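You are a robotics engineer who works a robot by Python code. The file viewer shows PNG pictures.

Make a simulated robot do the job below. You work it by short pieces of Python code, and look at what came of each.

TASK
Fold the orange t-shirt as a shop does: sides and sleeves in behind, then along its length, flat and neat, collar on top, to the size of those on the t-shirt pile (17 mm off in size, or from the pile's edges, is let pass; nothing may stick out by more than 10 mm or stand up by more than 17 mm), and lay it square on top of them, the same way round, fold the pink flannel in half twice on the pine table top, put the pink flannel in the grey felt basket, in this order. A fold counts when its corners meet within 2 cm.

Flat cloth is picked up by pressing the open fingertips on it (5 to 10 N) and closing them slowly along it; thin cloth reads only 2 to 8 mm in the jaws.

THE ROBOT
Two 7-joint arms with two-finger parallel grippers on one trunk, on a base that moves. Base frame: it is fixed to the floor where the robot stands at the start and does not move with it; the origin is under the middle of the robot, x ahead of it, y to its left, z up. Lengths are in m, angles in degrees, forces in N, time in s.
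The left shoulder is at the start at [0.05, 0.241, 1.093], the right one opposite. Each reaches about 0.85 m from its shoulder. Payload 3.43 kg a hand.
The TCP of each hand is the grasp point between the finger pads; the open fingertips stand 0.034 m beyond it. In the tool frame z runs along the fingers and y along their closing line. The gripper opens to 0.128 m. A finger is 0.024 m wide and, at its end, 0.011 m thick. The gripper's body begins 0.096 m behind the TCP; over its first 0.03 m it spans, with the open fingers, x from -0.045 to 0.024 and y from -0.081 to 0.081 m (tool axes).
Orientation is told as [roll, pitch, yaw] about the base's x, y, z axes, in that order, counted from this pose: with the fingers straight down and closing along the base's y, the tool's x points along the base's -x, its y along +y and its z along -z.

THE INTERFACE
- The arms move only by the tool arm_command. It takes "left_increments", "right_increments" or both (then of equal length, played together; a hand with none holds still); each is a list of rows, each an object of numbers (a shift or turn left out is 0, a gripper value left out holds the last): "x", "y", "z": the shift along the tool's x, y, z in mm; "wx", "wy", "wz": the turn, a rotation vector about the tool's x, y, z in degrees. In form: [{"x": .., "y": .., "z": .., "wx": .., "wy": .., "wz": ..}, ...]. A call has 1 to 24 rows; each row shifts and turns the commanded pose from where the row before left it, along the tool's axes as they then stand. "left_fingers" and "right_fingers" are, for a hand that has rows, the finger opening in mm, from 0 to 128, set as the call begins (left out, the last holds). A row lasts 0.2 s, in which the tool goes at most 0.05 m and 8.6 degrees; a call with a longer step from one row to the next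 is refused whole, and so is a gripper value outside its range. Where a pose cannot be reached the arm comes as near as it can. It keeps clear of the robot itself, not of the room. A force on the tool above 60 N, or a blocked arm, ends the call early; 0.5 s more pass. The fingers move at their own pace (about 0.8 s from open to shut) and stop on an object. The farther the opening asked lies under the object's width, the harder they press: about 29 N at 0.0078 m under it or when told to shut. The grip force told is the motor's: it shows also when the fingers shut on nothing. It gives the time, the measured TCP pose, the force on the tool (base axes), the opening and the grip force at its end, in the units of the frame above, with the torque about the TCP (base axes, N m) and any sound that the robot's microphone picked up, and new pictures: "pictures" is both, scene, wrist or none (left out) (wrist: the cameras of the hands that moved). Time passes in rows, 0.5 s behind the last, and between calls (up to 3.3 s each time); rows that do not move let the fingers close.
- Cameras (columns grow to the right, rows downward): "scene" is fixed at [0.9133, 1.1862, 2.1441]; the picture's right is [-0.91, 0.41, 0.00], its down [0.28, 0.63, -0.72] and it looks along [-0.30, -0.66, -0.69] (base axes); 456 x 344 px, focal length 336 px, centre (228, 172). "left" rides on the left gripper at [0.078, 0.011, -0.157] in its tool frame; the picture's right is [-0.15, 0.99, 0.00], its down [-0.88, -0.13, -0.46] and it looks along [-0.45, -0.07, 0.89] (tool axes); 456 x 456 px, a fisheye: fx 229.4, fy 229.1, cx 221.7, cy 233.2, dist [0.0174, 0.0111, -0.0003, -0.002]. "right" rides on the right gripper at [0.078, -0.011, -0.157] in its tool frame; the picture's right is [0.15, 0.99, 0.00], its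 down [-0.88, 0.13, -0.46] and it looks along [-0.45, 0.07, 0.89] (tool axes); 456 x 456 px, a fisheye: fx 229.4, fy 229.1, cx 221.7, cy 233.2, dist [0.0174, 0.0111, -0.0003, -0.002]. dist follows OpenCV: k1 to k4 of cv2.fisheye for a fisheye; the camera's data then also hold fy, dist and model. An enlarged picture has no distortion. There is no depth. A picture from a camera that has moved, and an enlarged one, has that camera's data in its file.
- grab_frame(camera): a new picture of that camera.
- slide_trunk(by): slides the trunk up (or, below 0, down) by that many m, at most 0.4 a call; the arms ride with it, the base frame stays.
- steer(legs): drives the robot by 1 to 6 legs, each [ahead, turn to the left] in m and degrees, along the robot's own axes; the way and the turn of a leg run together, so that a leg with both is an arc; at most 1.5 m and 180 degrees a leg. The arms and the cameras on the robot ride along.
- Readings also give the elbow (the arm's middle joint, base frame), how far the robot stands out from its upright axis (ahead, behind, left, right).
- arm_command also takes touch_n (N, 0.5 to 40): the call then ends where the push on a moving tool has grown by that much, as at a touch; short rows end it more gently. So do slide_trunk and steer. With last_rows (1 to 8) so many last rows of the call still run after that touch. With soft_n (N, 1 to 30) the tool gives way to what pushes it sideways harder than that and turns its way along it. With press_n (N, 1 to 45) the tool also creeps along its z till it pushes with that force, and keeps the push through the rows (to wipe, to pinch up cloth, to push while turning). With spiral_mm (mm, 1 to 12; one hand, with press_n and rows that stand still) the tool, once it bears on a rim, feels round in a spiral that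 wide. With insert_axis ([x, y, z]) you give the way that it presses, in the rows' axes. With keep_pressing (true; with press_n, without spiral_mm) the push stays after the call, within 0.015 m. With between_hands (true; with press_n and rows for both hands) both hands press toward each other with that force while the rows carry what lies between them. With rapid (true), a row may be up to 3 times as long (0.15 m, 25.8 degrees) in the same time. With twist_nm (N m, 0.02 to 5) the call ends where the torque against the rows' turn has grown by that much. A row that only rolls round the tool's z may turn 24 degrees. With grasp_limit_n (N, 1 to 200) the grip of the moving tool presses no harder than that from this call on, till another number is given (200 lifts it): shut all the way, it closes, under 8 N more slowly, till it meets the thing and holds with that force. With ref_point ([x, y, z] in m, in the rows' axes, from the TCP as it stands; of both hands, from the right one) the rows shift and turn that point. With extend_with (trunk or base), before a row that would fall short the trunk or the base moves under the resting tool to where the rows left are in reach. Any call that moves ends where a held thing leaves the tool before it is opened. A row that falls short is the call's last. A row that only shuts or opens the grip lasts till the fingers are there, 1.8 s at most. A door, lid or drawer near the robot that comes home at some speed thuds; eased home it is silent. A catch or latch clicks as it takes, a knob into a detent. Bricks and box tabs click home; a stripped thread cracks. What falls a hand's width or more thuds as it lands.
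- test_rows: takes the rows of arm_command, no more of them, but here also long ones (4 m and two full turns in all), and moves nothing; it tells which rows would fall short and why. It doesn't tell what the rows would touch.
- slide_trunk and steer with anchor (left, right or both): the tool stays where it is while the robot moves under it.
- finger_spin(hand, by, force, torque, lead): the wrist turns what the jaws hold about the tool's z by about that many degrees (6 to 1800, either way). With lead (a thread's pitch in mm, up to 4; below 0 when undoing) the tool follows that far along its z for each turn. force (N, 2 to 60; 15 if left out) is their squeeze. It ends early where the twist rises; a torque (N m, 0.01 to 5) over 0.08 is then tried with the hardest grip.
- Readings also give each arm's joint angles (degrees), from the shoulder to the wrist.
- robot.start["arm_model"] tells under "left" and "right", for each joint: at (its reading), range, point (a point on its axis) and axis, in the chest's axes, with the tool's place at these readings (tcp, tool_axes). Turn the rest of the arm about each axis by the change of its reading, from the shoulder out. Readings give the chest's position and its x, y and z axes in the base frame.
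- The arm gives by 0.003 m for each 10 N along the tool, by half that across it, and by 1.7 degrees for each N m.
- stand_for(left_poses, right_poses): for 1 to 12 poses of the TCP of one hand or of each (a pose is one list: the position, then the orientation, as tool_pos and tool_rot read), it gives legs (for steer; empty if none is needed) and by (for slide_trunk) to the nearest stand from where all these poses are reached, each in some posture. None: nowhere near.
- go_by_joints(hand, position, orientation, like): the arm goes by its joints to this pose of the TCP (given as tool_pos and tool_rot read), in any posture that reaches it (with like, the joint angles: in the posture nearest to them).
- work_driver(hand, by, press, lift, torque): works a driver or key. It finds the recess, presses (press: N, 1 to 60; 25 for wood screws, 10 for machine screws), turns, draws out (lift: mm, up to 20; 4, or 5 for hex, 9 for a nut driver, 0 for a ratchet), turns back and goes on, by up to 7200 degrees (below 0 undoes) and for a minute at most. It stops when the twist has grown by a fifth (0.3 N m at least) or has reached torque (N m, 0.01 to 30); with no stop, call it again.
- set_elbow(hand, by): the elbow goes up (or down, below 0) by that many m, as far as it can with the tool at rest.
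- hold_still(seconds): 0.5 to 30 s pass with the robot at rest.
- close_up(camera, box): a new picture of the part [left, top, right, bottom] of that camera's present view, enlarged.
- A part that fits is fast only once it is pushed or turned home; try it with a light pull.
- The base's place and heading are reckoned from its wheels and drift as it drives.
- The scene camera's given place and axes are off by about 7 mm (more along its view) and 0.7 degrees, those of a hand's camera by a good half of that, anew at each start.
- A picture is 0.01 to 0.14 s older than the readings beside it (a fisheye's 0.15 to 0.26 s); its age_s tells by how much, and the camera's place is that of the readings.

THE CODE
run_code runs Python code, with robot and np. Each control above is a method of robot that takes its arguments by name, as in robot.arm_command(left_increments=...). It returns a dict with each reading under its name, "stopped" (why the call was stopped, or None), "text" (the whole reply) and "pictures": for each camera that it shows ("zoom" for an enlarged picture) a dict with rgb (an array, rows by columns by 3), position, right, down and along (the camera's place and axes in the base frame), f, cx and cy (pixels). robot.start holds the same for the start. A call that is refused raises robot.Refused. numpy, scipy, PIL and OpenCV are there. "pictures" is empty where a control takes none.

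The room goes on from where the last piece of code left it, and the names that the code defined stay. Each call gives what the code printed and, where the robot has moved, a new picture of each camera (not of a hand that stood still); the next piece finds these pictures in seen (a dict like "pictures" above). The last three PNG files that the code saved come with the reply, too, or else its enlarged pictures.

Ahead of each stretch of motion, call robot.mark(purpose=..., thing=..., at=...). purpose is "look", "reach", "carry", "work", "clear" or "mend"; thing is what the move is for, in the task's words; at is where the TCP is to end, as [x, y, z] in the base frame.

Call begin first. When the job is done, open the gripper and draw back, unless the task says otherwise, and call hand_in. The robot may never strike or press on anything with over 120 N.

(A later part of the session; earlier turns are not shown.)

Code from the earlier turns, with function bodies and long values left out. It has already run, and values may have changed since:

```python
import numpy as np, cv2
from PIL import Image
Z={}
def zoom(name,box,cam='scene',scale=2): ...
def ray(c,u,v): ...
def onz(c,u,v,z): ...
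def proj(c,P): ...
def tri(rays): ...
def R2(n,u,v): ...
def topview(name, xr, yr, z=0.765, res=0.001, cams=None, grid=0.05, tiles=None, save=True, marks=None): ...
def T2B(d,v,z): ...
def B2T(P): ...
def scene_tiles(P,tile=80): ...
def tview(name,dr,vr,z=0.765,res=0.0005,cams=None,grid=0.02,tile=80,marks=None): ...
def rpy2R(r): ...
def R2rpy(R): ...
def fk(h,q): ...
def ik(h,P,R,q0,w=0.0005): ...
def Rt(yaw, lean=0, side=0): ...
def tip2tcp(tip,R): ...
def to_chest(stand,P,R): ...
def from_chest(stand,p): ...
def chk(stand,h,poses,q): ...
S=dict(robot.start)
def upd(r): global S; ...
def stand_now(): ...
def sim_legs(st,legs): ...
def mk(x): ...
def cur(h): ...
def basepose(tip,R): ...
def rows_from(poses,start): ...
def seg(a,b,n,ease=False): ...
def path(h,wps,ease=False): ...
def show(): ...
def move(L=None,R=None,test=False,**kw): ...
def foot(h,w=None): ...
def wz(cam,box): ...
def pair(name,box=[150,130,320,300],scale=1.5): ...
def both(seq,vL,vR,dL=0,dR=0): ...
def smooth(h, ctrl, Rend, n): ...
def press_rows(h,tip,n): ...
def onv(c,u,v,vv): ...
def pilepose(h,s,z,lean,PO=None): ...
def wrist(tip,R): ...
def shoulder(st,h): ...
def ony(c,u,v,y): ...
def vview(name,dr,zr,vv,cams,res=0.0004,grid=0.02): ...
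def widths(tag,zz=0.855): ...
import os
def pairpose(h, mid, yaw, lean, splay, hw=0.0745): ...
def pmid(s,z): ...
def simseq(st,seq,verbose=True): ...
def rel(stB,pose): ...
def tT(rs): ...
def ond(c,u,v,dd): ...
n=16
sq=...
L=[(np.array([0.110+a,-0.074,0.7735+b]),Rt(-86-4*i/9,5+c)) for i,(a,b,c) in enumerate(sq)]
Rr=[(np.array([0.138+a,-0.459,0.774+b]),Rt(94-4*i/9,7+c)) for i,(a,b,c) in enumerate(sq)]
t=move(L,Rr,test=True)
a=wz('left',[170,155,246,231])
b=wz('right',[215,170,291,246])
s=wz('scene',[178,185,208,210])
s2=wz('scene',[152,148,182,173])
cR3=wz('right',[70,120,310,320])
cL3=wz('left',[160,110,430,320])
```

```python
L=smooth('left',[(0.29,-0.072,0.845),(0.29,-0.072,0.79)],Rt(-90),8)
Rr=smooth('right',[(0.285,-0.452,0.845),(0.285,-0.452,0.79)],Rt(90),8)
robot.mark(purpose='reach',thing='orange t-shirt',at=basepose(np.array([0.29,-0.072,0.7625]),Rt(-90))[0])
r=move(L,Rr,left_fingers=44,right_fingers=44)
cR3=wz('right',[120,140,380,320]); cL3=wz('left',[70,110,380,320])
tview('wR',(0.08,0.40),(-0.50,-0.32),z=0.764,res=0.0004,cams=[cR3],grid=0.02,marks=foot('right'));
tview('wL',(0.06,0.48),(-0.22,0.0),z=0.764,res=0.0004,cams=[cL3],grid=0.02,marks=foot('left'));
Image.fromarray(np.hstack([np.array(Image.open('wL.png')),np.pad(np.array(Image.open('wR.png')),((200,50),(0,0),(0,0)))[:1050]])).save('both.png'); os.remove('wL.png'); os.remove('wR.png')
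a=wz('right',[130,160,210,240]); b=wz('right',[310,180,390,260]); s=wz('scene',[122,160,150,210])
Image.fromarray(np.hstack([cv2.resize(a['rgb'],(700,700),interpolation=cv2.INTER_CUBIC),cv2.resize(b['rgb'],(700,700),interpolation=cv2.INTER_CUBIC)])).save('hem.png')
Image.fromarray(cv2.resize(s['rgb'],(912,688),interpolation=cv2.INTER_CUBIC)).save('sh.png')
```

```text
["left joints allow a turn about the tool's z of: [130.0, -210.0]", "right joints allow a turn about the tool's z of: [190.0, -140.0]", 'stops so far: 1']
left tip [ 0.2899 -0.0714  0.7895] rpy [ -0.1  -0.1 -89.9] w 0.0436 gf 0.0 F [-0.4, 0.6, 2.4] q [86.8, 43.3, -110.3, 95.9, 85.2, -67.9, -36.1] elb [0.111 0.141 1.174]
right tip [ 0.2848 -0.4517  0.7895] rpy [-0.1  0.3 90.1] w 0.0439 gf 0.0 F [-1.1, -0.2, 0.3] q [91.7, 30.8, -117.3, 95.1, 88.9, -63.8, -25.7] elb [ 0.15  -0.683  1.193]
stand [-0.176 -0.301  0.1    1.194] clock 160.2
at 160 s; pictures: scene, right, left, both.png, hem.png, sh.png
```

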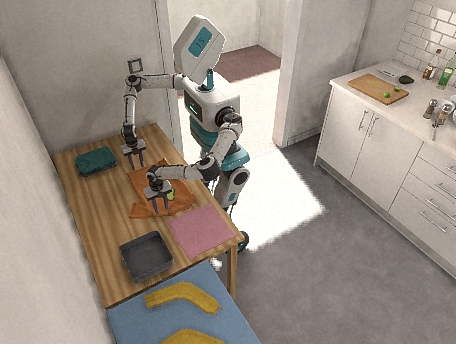

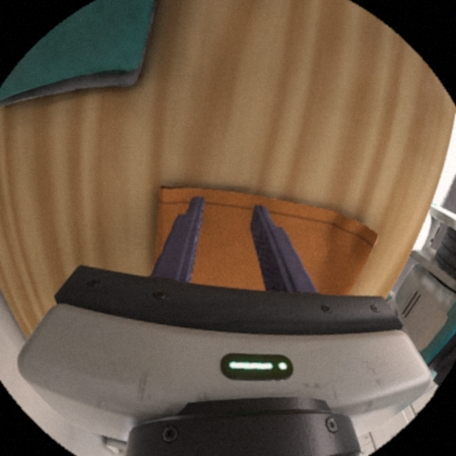

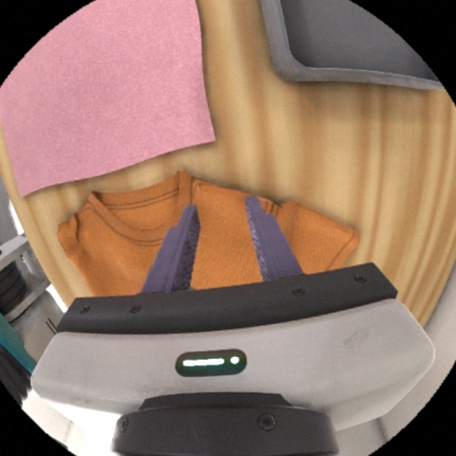

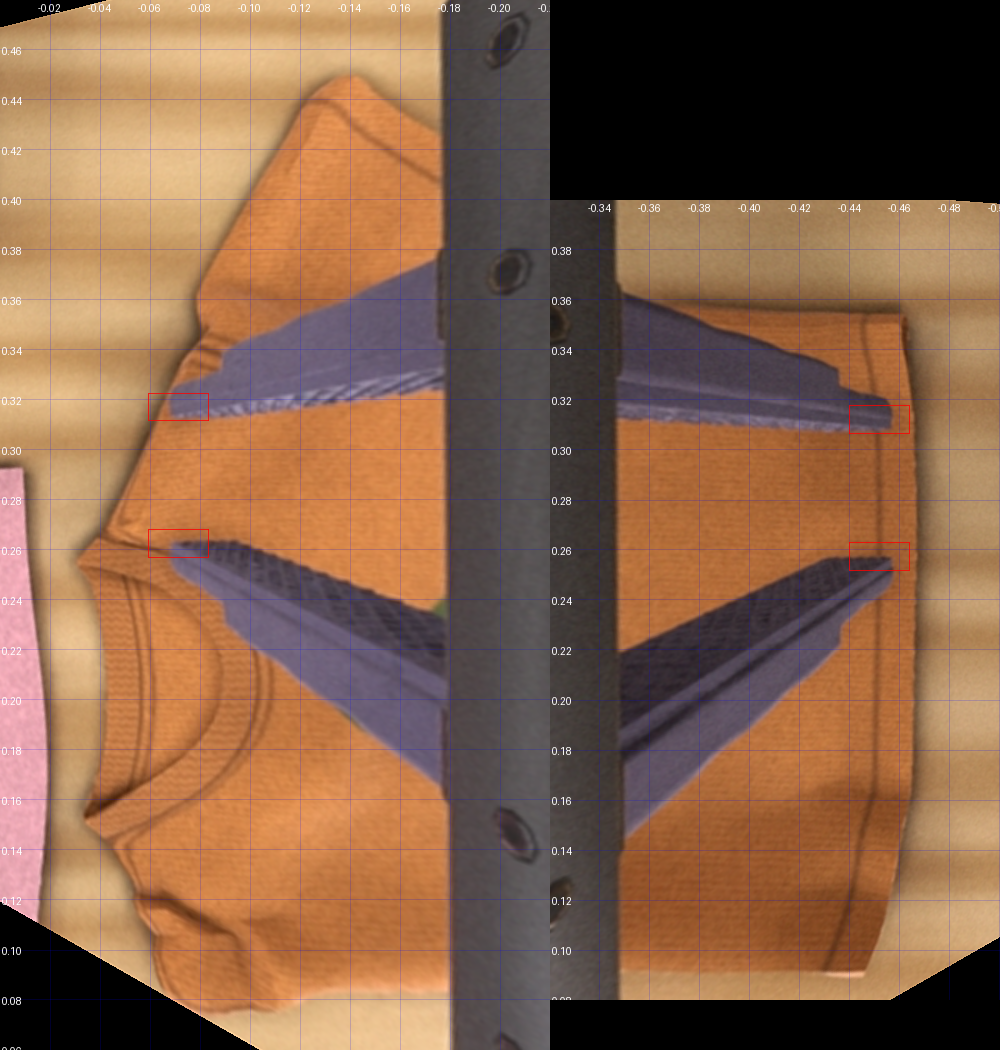

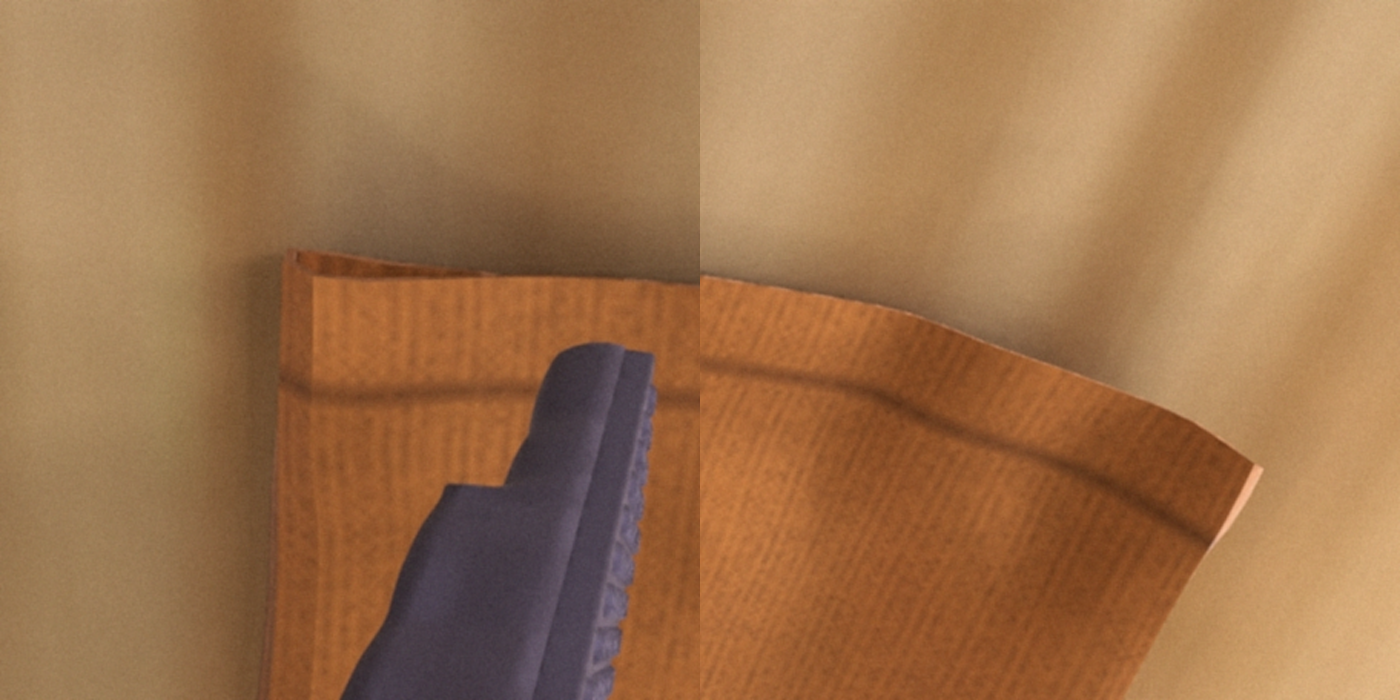

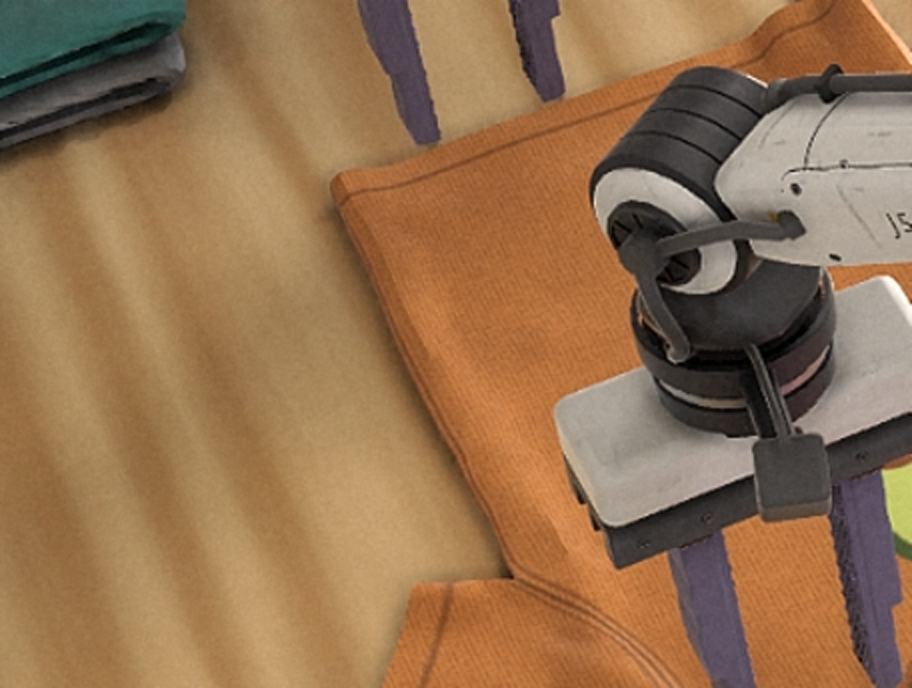

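```python
L=path('left',[((0.290,-0.074,0.770),Rt(-90),2)]); Rr=path('right',[((0.287,-0.452,0.770),Rt(90),2)])
r=move(L,Rr)
r=upd(robot.arm_command(left_increments=press_rows('left',(0.290,-0.074,0.765),9),right_increments=press_rows('right',(0.287,-0.452,0.765),9),press_n=7)); print(r['stopped']); show()
fl,fr=S['left_contact_force'][2],S['right_contact_force'][2]
if min(fl,fr)>4.5:
    robot.mark(purpose='work',thing='orange t-shirt',at=S['left_tool_pos'])
    z0=[dict(x=0)]*8
    r=upd(robot.arm_command(left_increments=z0,right_increments=z0,press_n=7,left_fingers=0,right_fingers=0,grasp_limit_n=7.5)); print(r['stopped']); show()
pair('p21',[165,150,295,280])
zoom('sc',[110,135,210,225])
```

```text
["left joints allow a turn about the tool's z of: [130.0, -210.0]", "right joints allow a turn about the tool's z of: [200.0, -140.0]", 'stops so far: 1']
left tip [ 0.2893 -0.0742  0.7699] rpy [ -0.1  -0.1 -89.8] w 0.0436 gf 0.0 F [-0.3, -0.8, 3.2] q [84.4, 42.1, -110.7, 94.2, 83.7, -66.0, -35.8] elb [0.114 0.136 1.164]
right tip [ 0.2872 -0.4517  0.7702] rpy [ 0.1 -0.1 90.1] w 0.0439 gf 0.0 F [-2.0, 0.1, 0.5] q [89.8, 29.8, -118.5, 92.7, 88.5, -61.4, -26.7] elb [ 0.152 -0.679  1.184]
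stand [-0.176 -0.301  0.1    1.194] clock 161.1
None
left tip [ 0.2905 -0.0738  0.7623] rpy [ -0.   -0.1 -89.8] w 0.0437 gf 0.1 F [-0.9, -0.2, 8.9] q [83.4, 41.6, -110.7, 93.1, 83.2, -65.3, -36.1] elb [0.115 0.134 1.159]
right tip [ 0.2874 -0.4519  0.7626] rpy [-0.1 -0.2 90.1] w 0.0439 gf 0.0 F [-1.7, 0.2, 7.1] q [88.7, 29.5, -118.6, 91.9, 87.8, -60.7, -26.8] elb [ 0.152 -0.678  1.179]
stand [-0.176 -0.301  0.1    1.194] clock 163.0
None
left tip [ 0.2911 -0.0745  0.7627] rpy [  0.2   0.  -89.9] w 0.0041 gf 9.3 F [0.4, -0.5, 6.8] q [83.3, 41.5, -110.5, 93.2, 82.9, -65.4, -35.9] elb [0.115 0.134 1.159]
right tip [ 0.2879 -0.4517  0.7626] rpy [-0.1 -0.5 90. ] w 0.0045 gf 6.3 F [-0.8, 0.3, 6.5] q [88.5, 29.8, -118.2, 91.9, 87.7, -60.7, -26.9] elb [ 0.151 -0.679  1.178]
stand [-0.177 -0.301  0.1    1.194] clock 167.8
sc 1286.3 487.9 141.4 (344, 456, 3)
at 168 s; pictures: scene, right, left, p21.png, sc.png
```

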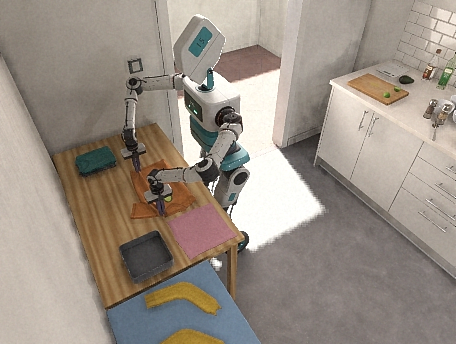

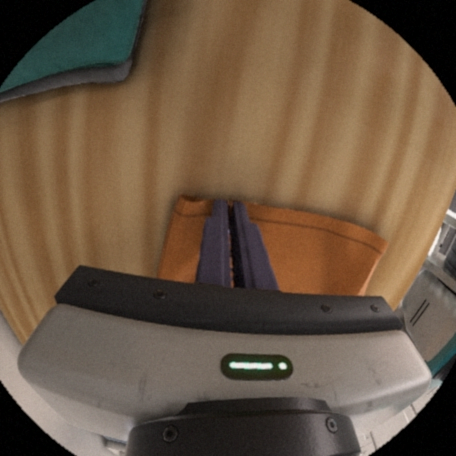

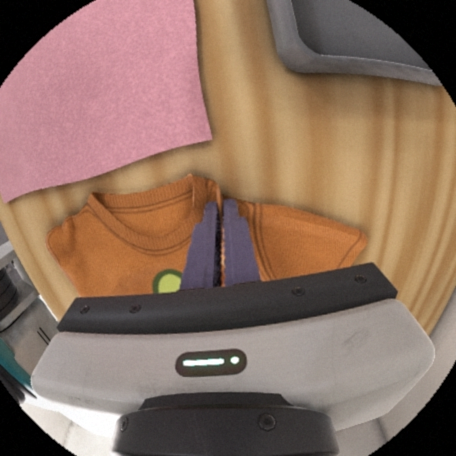

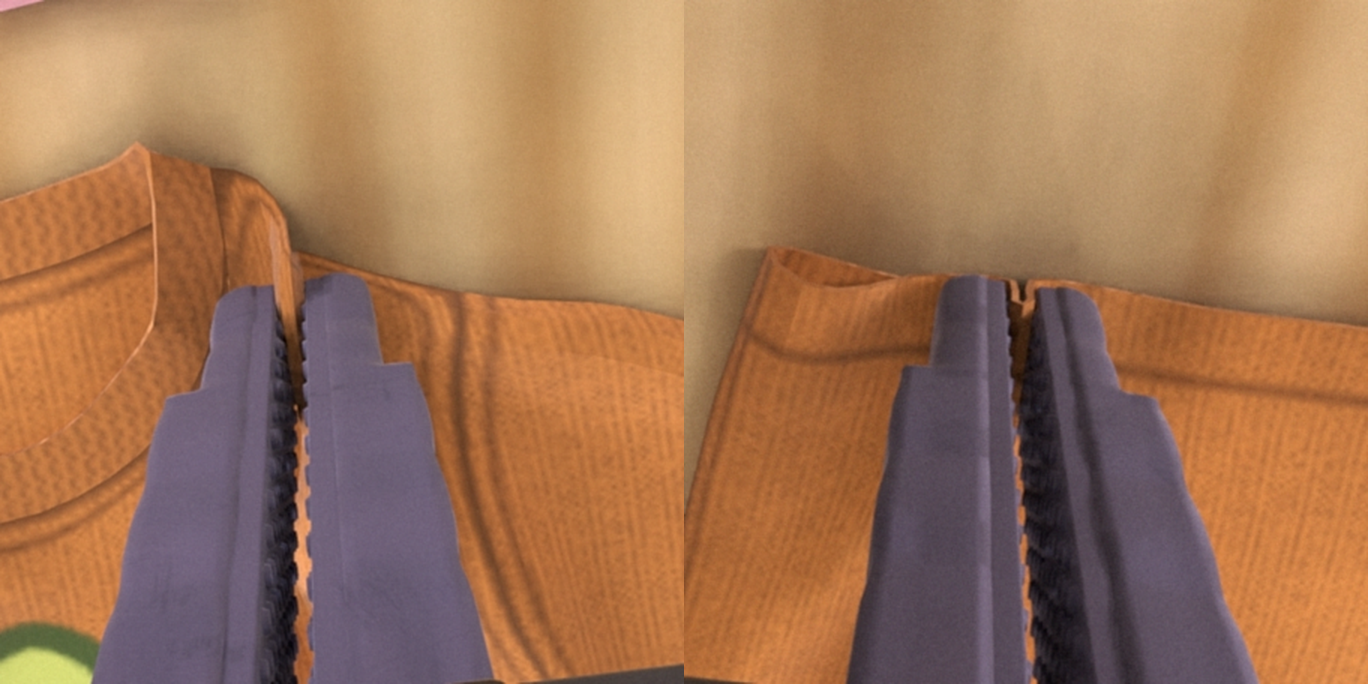

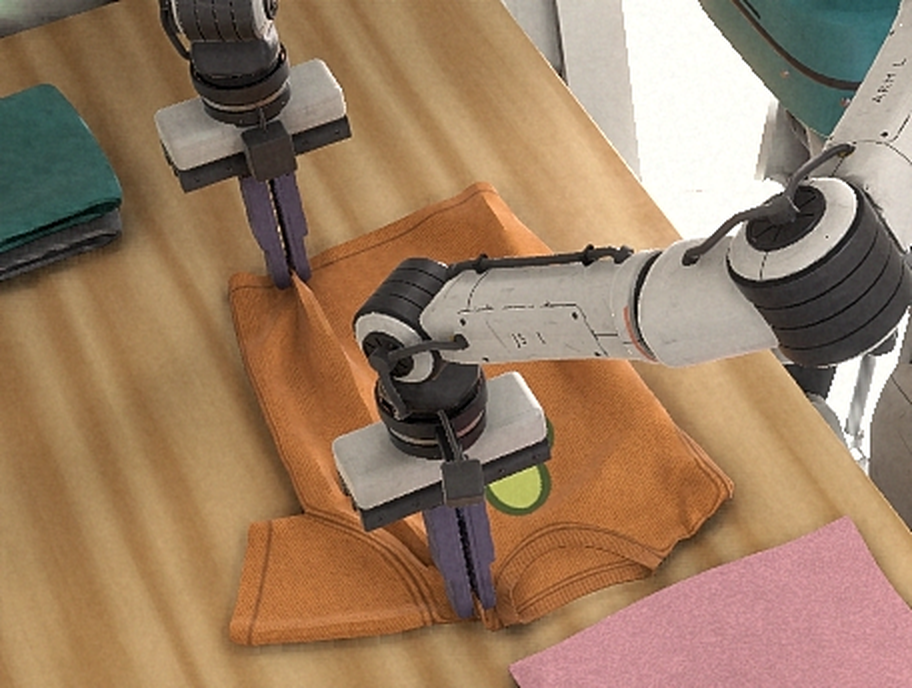

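```python
vL,vR=-0.087,-0.476
L=smooth('left',[(0.291,-0.074,0.88),(0.30,vL,1.08),(0.43,vL,1.125)],Rt(-90,15),22)
Rr=smooth('right',[(0.288,-0.462,0.88),(0.30,vR,1.08),(0.43,vR,1.125)],Rt(90,15),22)
t=move(L,Rr,test=True)
if t['text'].startswith('every'):
    robot.mark(purpose='work',thing='orange t-shirt',at=basepose(np.array([0.33,vL,0.776]),Rt(-90,-18))[0])
    r=move(L,Rr,grasp_limit_n=25,left_fingers=0,right_fingers=0)
    pair('p22',{'left':[110,120,310,320],'right':[150,120,350,320]})
    zoom('sc',[70,95,190,225])
```

```text
every row is in reach
["left joints allow a turn about the tool's z of: [120.0, -220.0]", "right joints allow a turn about the tool's z of: [230.0, -120.0]", 'stops so far: 1']
left tip [ 0.4296 -0.0874  1.1217] rpy [ 15.2   0.2 -90.1] w 0.0034 gf 29.1 F [0.0, -0.9, 0.4] q [113.3, 31.2, -93.9, 70.4, 96.4, -92.7, -51.1] elb [0.127 0.086 1.303]
right tip [ 0.4292 -0.4745  1.1215] rpy [-15.2   0.4  90. ] w 0.0036 gf 28.9 F [-1.0, -0.6, -1.0] q [118.0, 26.2, -102.2, 69.6, 102.7, -88.3, -48.0] elb [ 0.129 -0.66   1.326]
stand [-0.176 -0.301  0.1    1.195] clock 172.9
sc 890.5 487.3 203.8 (344, 456, 3)
at 174 s; pictures: scene, right, left, p22.png, sc.png
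```

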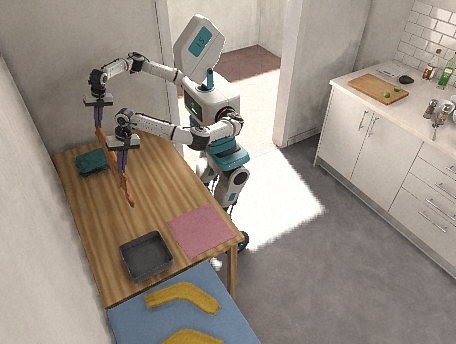

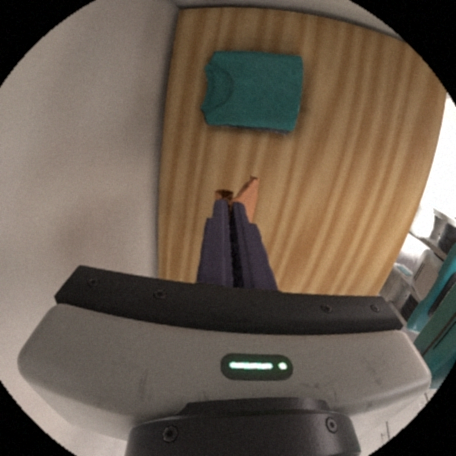

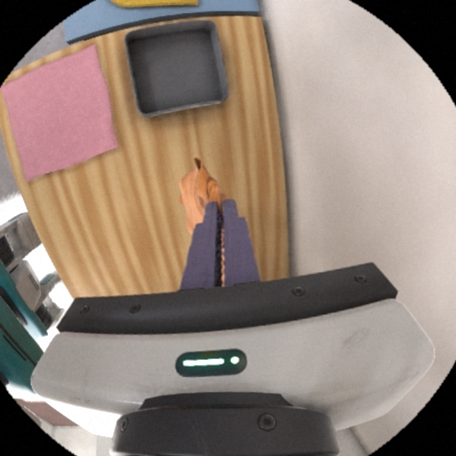

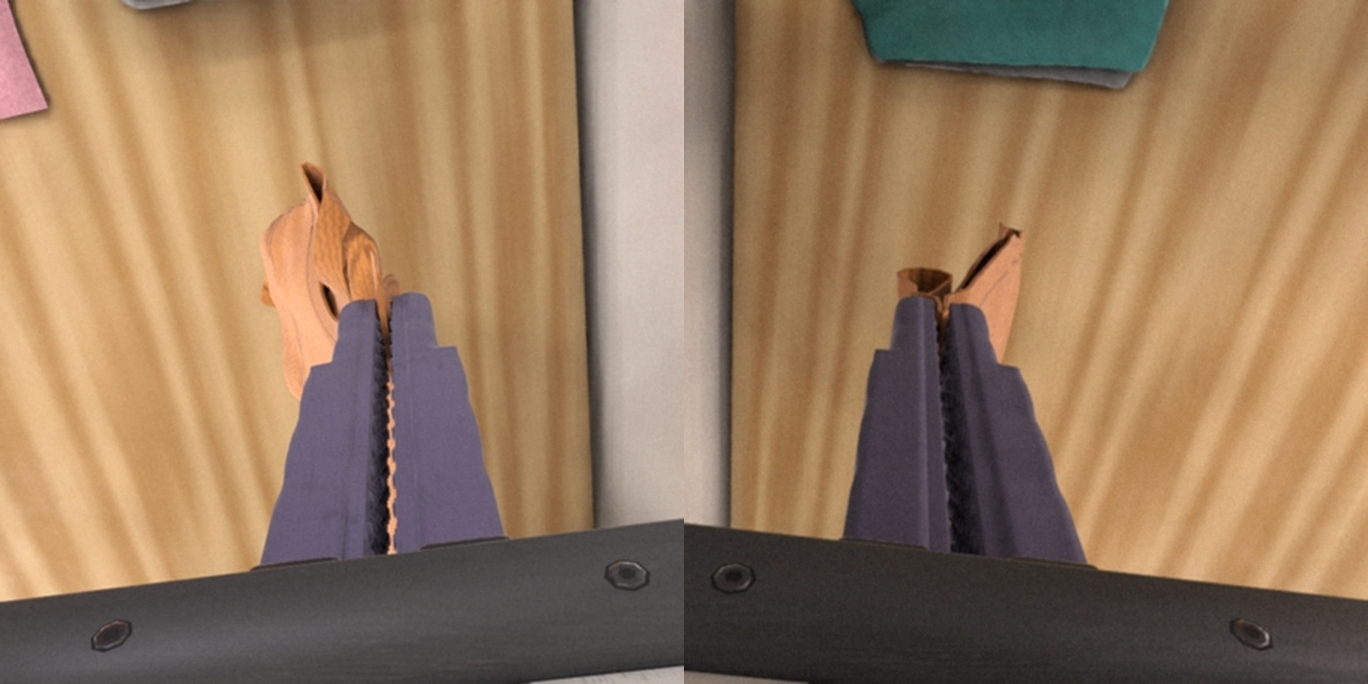

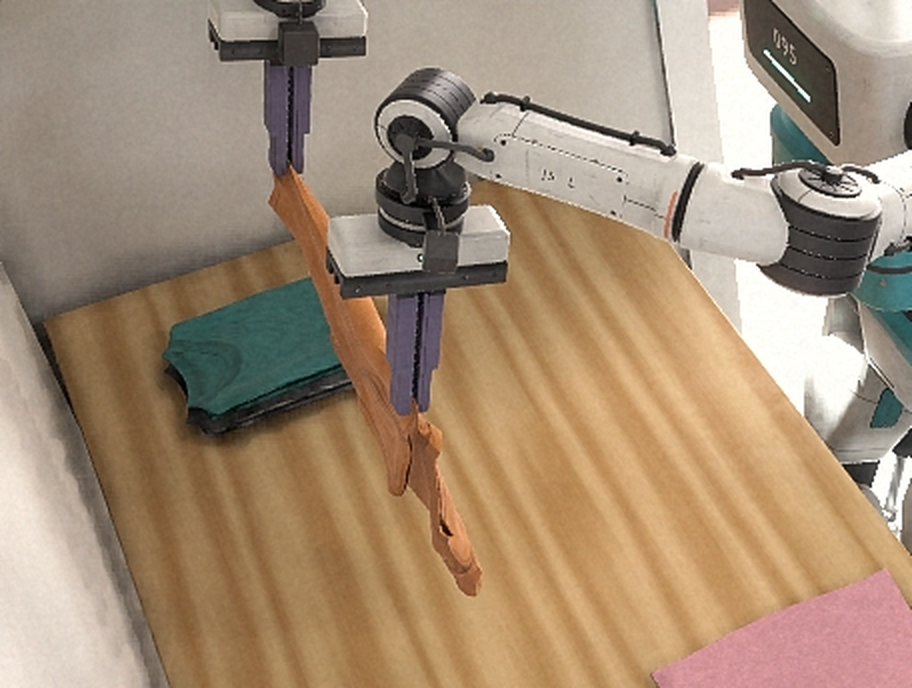

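```python
vL,vR=-0.0855,-0.4765
n=22; seq=[]
for i in range(1,n+1):
    s=i/n; s=0.6*s+0.4*(0.5-0.5*np.cos(np.pi*s))
    d=np.interp(s,[0,0.15,0.35,1],[0.43,0.412,0.345,0.15]); z=np.interp(s,[0,0.15,0.35,1],[1.1215,1.085,1.052,0.923])
    seq.append((d,z,15*(1-s)))
L,Rr=both(seq,vL,vR)
t=move(L,Rr,test=True)
if t['text'].startswith('every'):
    r=move(L,Rr)
    pair('p23',[130,110,330,310])
    zoom('sc',[110,120,210,222])
```

```text
every row is in reach
["left joints allow a turn about the tool's z of: [150.0, -190.0]", "right joints allow a turn about the tool's z of: [180.0, -160.0]", 'stops so far: 1']
left tip [ 0.1492 -0.0852  0.924 ] rpy [ -0.5   0.  -89.9] w 0.0034 gf 29.0 F [0.7, -1.0, 1.5] q [101.9, 58.4, -103.1, 133.1, 93.0, -83.7, -16.2] elb [0.049 0.196 1.226]
right tip [ 0.149  -0.4758  0.9242] rpy [ 0.1 -0.1 89.8] w 0.0036 gf 29.2 F [-0.4, 1.1, 0.0] q [111.5, 48.4, -113.2, 132.4, 96.2, -75.5, -9.4] elb [ 0.082 -0.76   1.267]
stand [-0.176 -0.301  0.1    1.194] clock 179.3
sc 1134.9 457.3 175.4 (344, 456, 3)
at 181 s; pictures: scene, right, left, p23.png, sc.png
```

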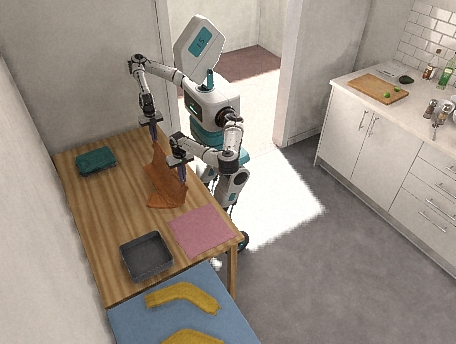

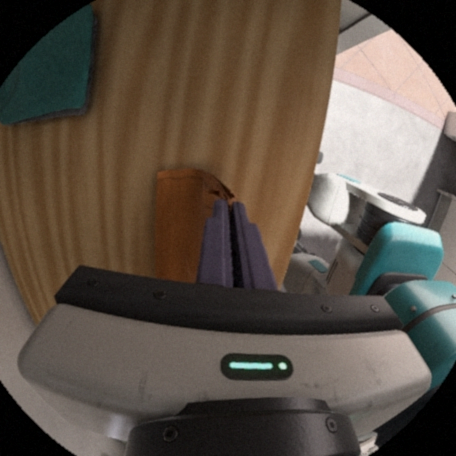

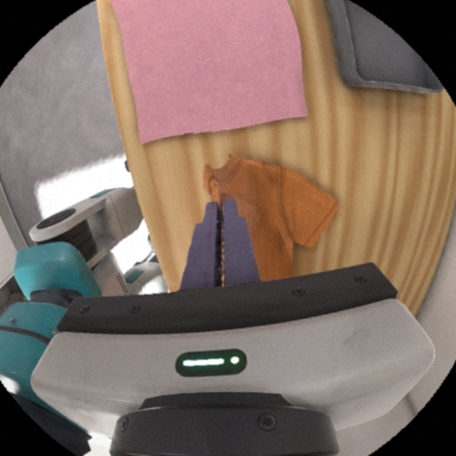

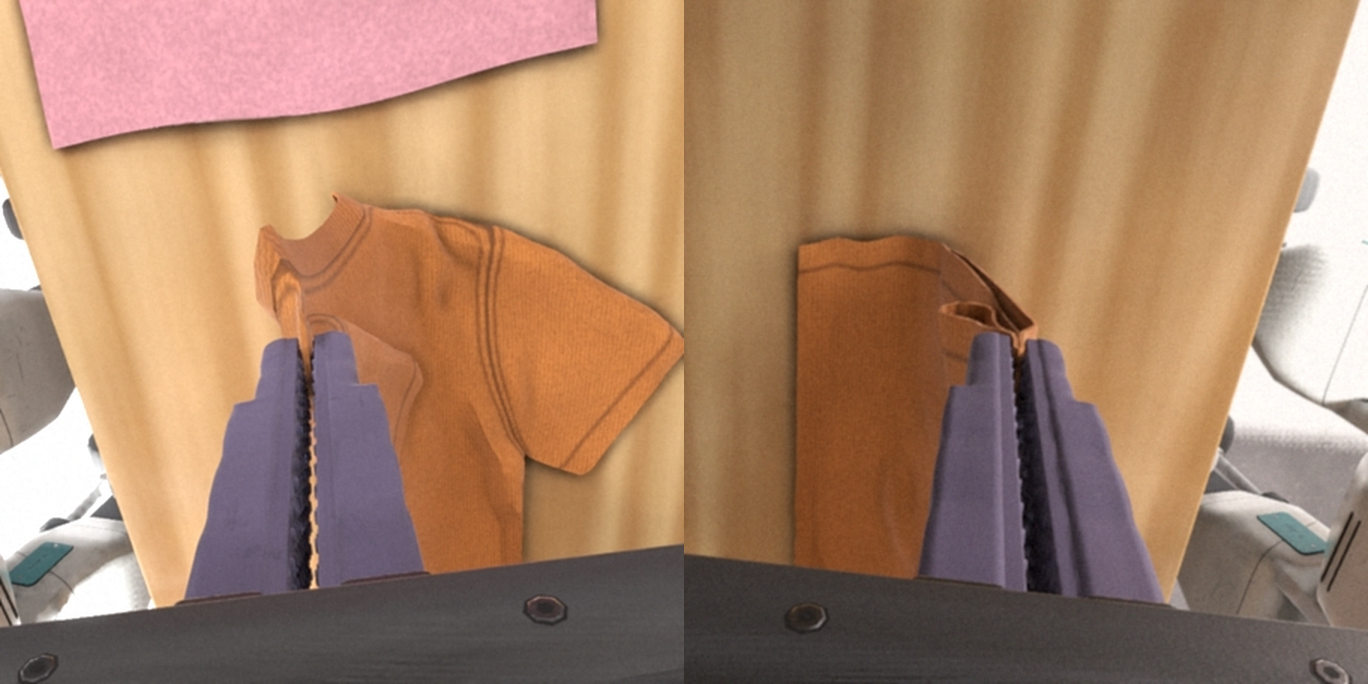

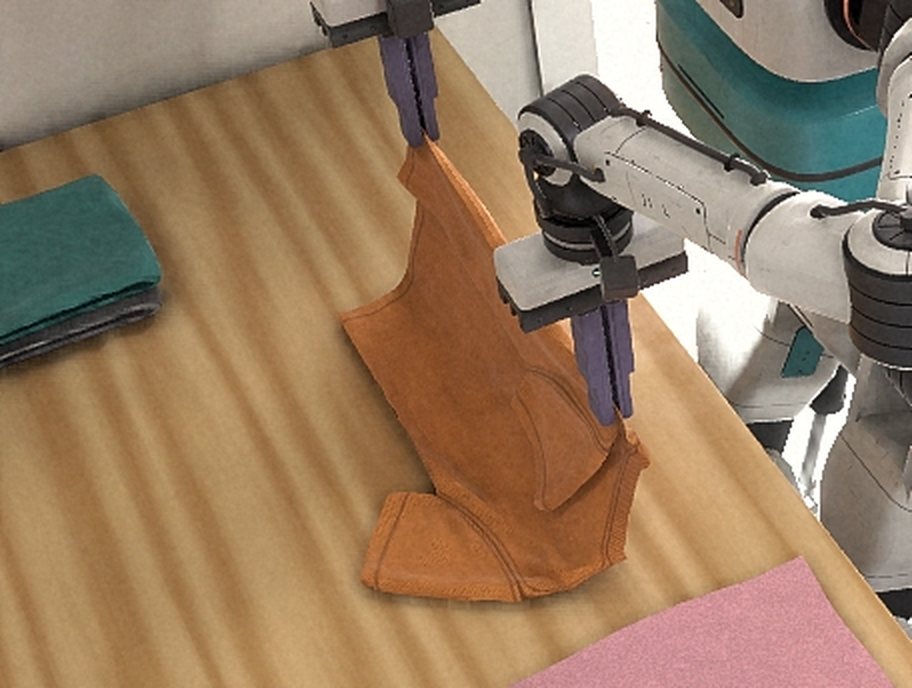

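```python
print('seam1 hem',B2T(onz(Z['p23right'],(798-684)/1.5,244/1.5,0.764)),'along',B2T(onz(Z['p23right'],(796-684)/1.5,560/1.5,0.764)))
print('armpit',B2T(onz(Z['p23left'],525/1.5,457/1.5,0.764)),'armhole top',B2T(onz(Z['p23left'],497/1.5,227/1.5,0.764)),'sleeve low',B2T(onz(Z['p23left'],583/1.5,475/1.5,0.764)))
print('first pass: armpit',B2T(onz(Z['p7left'],460/1.5,482/1.5,0.764)),'armhole top',B2T(onz(Z['p7left'],401/1.5,258/1.5,0.764)),'sleeve low',B2T(onz(Z['p7left'],523/1.5,493/1.5,0.764)),'along',B2T(onz(Z['p7right'],(866-684)/1.5,560/1.5,0.764)))
cL3=wz('left',[170,120,370,320]); tview('wL',(0.10,0.42),(-0.36,-0.02),z=0.764,res=0.0004,cams=[cL3],grid=0.02);
a=wz('right',[150,150,260,240]); Image.fromarray(cv2.resize(a['rgb'],(800,800),interpolation=cv2.INTER_CUBIC)).save('hem.png')
```

```text
seam1 hem [ 0.25632385 -0.46876252  0.764     ] along [ 0.25571616 -0.26120425  0.764     ]
armpit [ 0.25880872 -0.22277058  0.764     ] armhole top [ 0.24448196 -0.0841367   0.764     ] sleeve low [ 0.29392991 -0.24055683  0.764     ]
first pass: armpit [ 0.21276955 -0.26060351  0.764     ] armhole top [ 0.18854759 -0.11868277  0.764     ] sleeve low [ 0.25108938 -0.27432643  0.764     ] along [ 0.20964224 -0.30139122  0.764     ]
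at 186 s; pictures: wL.png, hem.png
```

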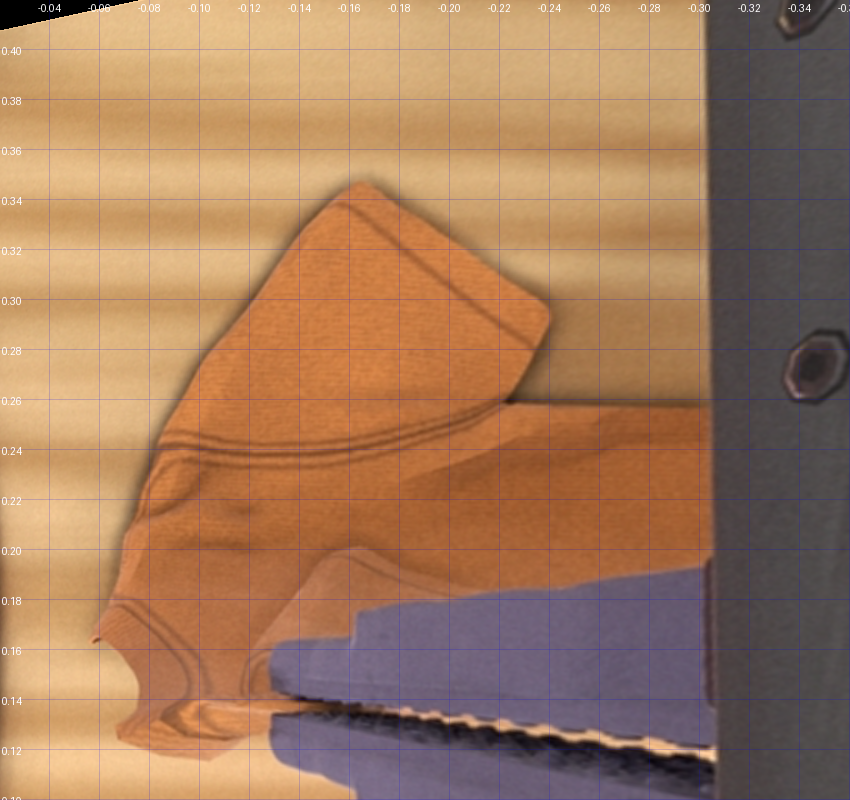

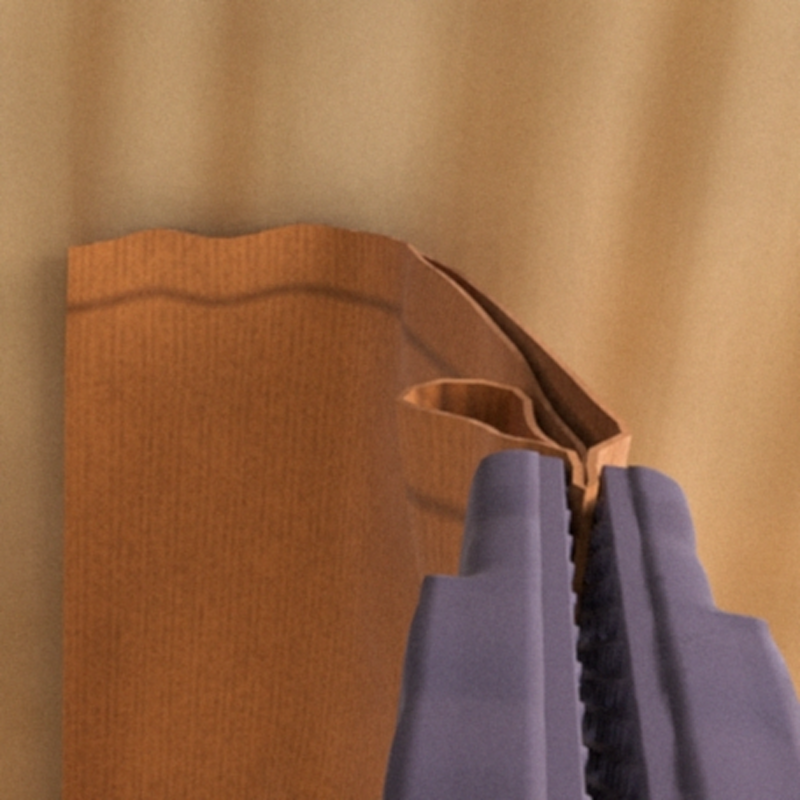

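```python
sq=[(0.152,0.927,0.001),(0.159,0.931,0.002),(0.168,0.934,0.004),(0.177,0.934,0.006),(0.183,0.932,0.007),(0.185,0.930,0.007)]
L=[(np.array([d+0.005*i/5,vL+dv,z]),Rt(-90+1*i/5)) for i,(d,z,dv) in enumerate(sq)]
Rr=[(np.array([d-0.004*i/5,vR+dv,z]),Rt(90+1*i/5)) for i,(d,z,dv) in enumerate(sq)]
r=move(L,Rr)
pair('p24',[150,130,310,290])
zoom('sc',[115,130,205,215])
```

```text
["left joints allow a turn about the tool's z of: [150.0, -190.0]", "right joints allow a turn about the tool's z of: [200.0, -150.0]", 'stops so far: 1']
left tip [ 0.1898 -0.0791  0.9305] rpy [  0.4   0.1 -89.4] w 0.0034 gf 29.0 F [0.1, -0.7, -0.1] q [103.3, 56.3, -103.8, 125.4, 94.1, -83.6, -21.6] elb [0.057 0.189 1.232]
right tip [ 0.1815 -0.4696  0.9301] rpy [ 0.  -0.1 90.8] w 0.0036 gf 29.0 F [-1.5, 0.3, -0.5] q [110.6, 45.7, -111.7, 125.4, 98.1, -76.3, -14.7] elb [ 0.092 -0.749  1.268]
stand [-0.176 -0.301  0.1    1.194] clock 191.4
sc 1361.9 503.2 170.0 (344, 456, 3)
at 192 s; pictures: scene, right, left, p24.png, sc.png
```

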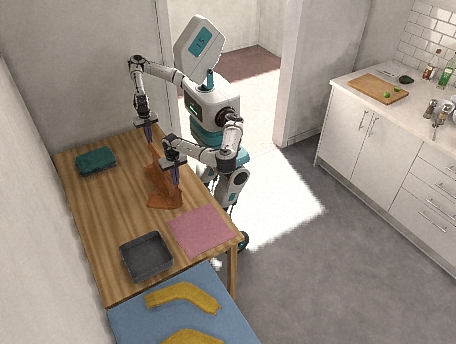

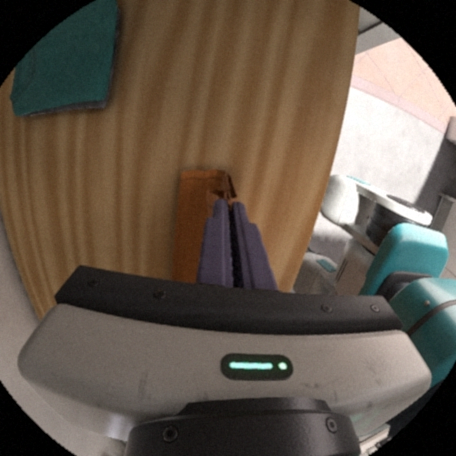

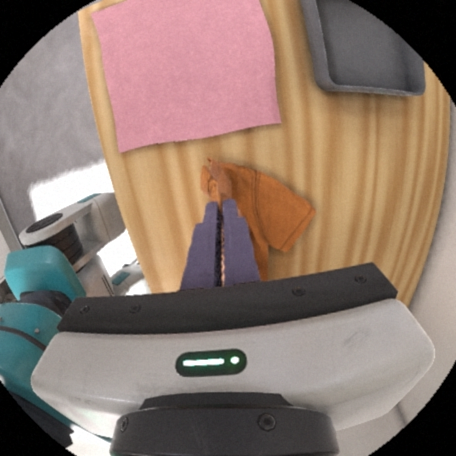

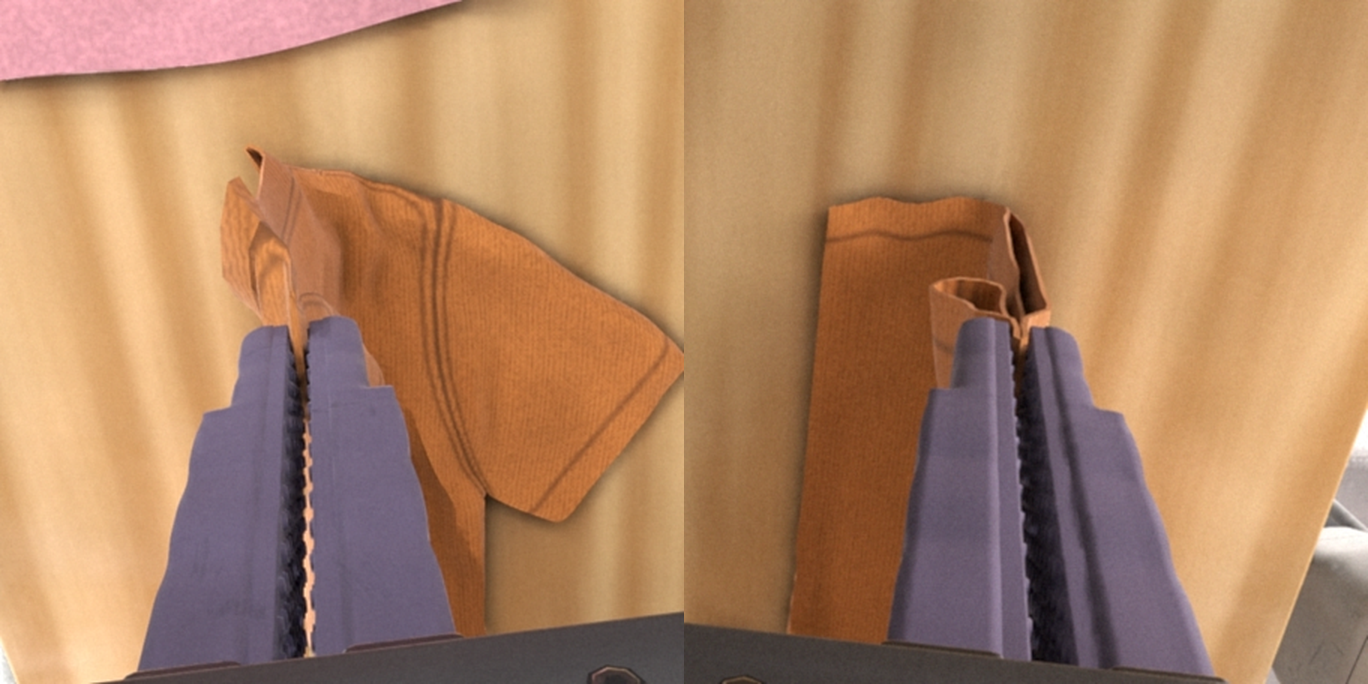

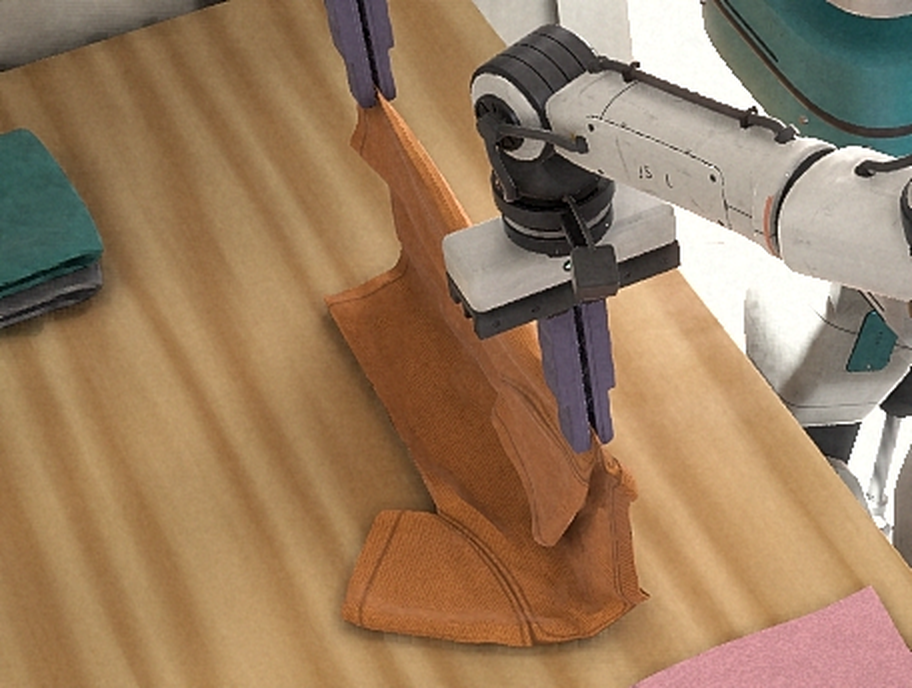

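```python
n=22; L=[];Rr=[]
vL,vR=-0.0785,-0.4698
for i in range(1,n+1):
    s=i/n; s=0.6*s+0.4*(0.5-0.5*np.cos(np.pi*s)); f=s-0.04*np.sin(2*np.pi*s)+0.025*np.sin(np.pi*s)
    z=0.930-0.154*f; ln=-18*min(1,s*1.3)
    L.append((np.array([0.190+0.162*s,vL,z]),Rt(-90+1.5,ln))); Rr.append((np.array([0.1815+0.1585*s,vR,z]),Rt(90+1.5,ln)))
t=move(L,Rr,test=True)
if t['text'].startswith('every'):
    r=move(L,Rr)
    pair('p25',{'left':[60,130,280,330],'right':[180,130,400,330]})
    zoom('sc',[105,130,205,222])
```

```text
every row is in reach
["left joints allow a turn about the tool's z of: [100.0, -240.0]", "right joints allow a turn about the tool's z of: [240.0, -110.0]", 'stops so far: 1']
left tip [ 0.3517 -0.0782  0.7756] rpy [-17.9   0.4 -88.2] w 0.0034 gf 28.9 F [-2.1, 0.1, 1.9] q [79.3, 17.9, -105.2, 41.8, 104.4, -86.5, -65.7] elb [0.167 0.019 1.132]
right tip [ 0.3396 -0.4691  0.7753] rpy [18.  -0.3 91.8] w 0.0036 gf 28.6 F [-1.5, 0.7, -0.2] q [81.5, 14.2, -110.6, 46.3, 109.2, -83.7, -62.3] elb [ 0.175 -0.598  1.141]
stand [-0.176 -0.301  0.1    1.193] clock 197.0
sc 1258.3 501.0 157.0 (344, 456, 3)
at 199 s; pictures: scene, right, left, p25.png, sc.png
```

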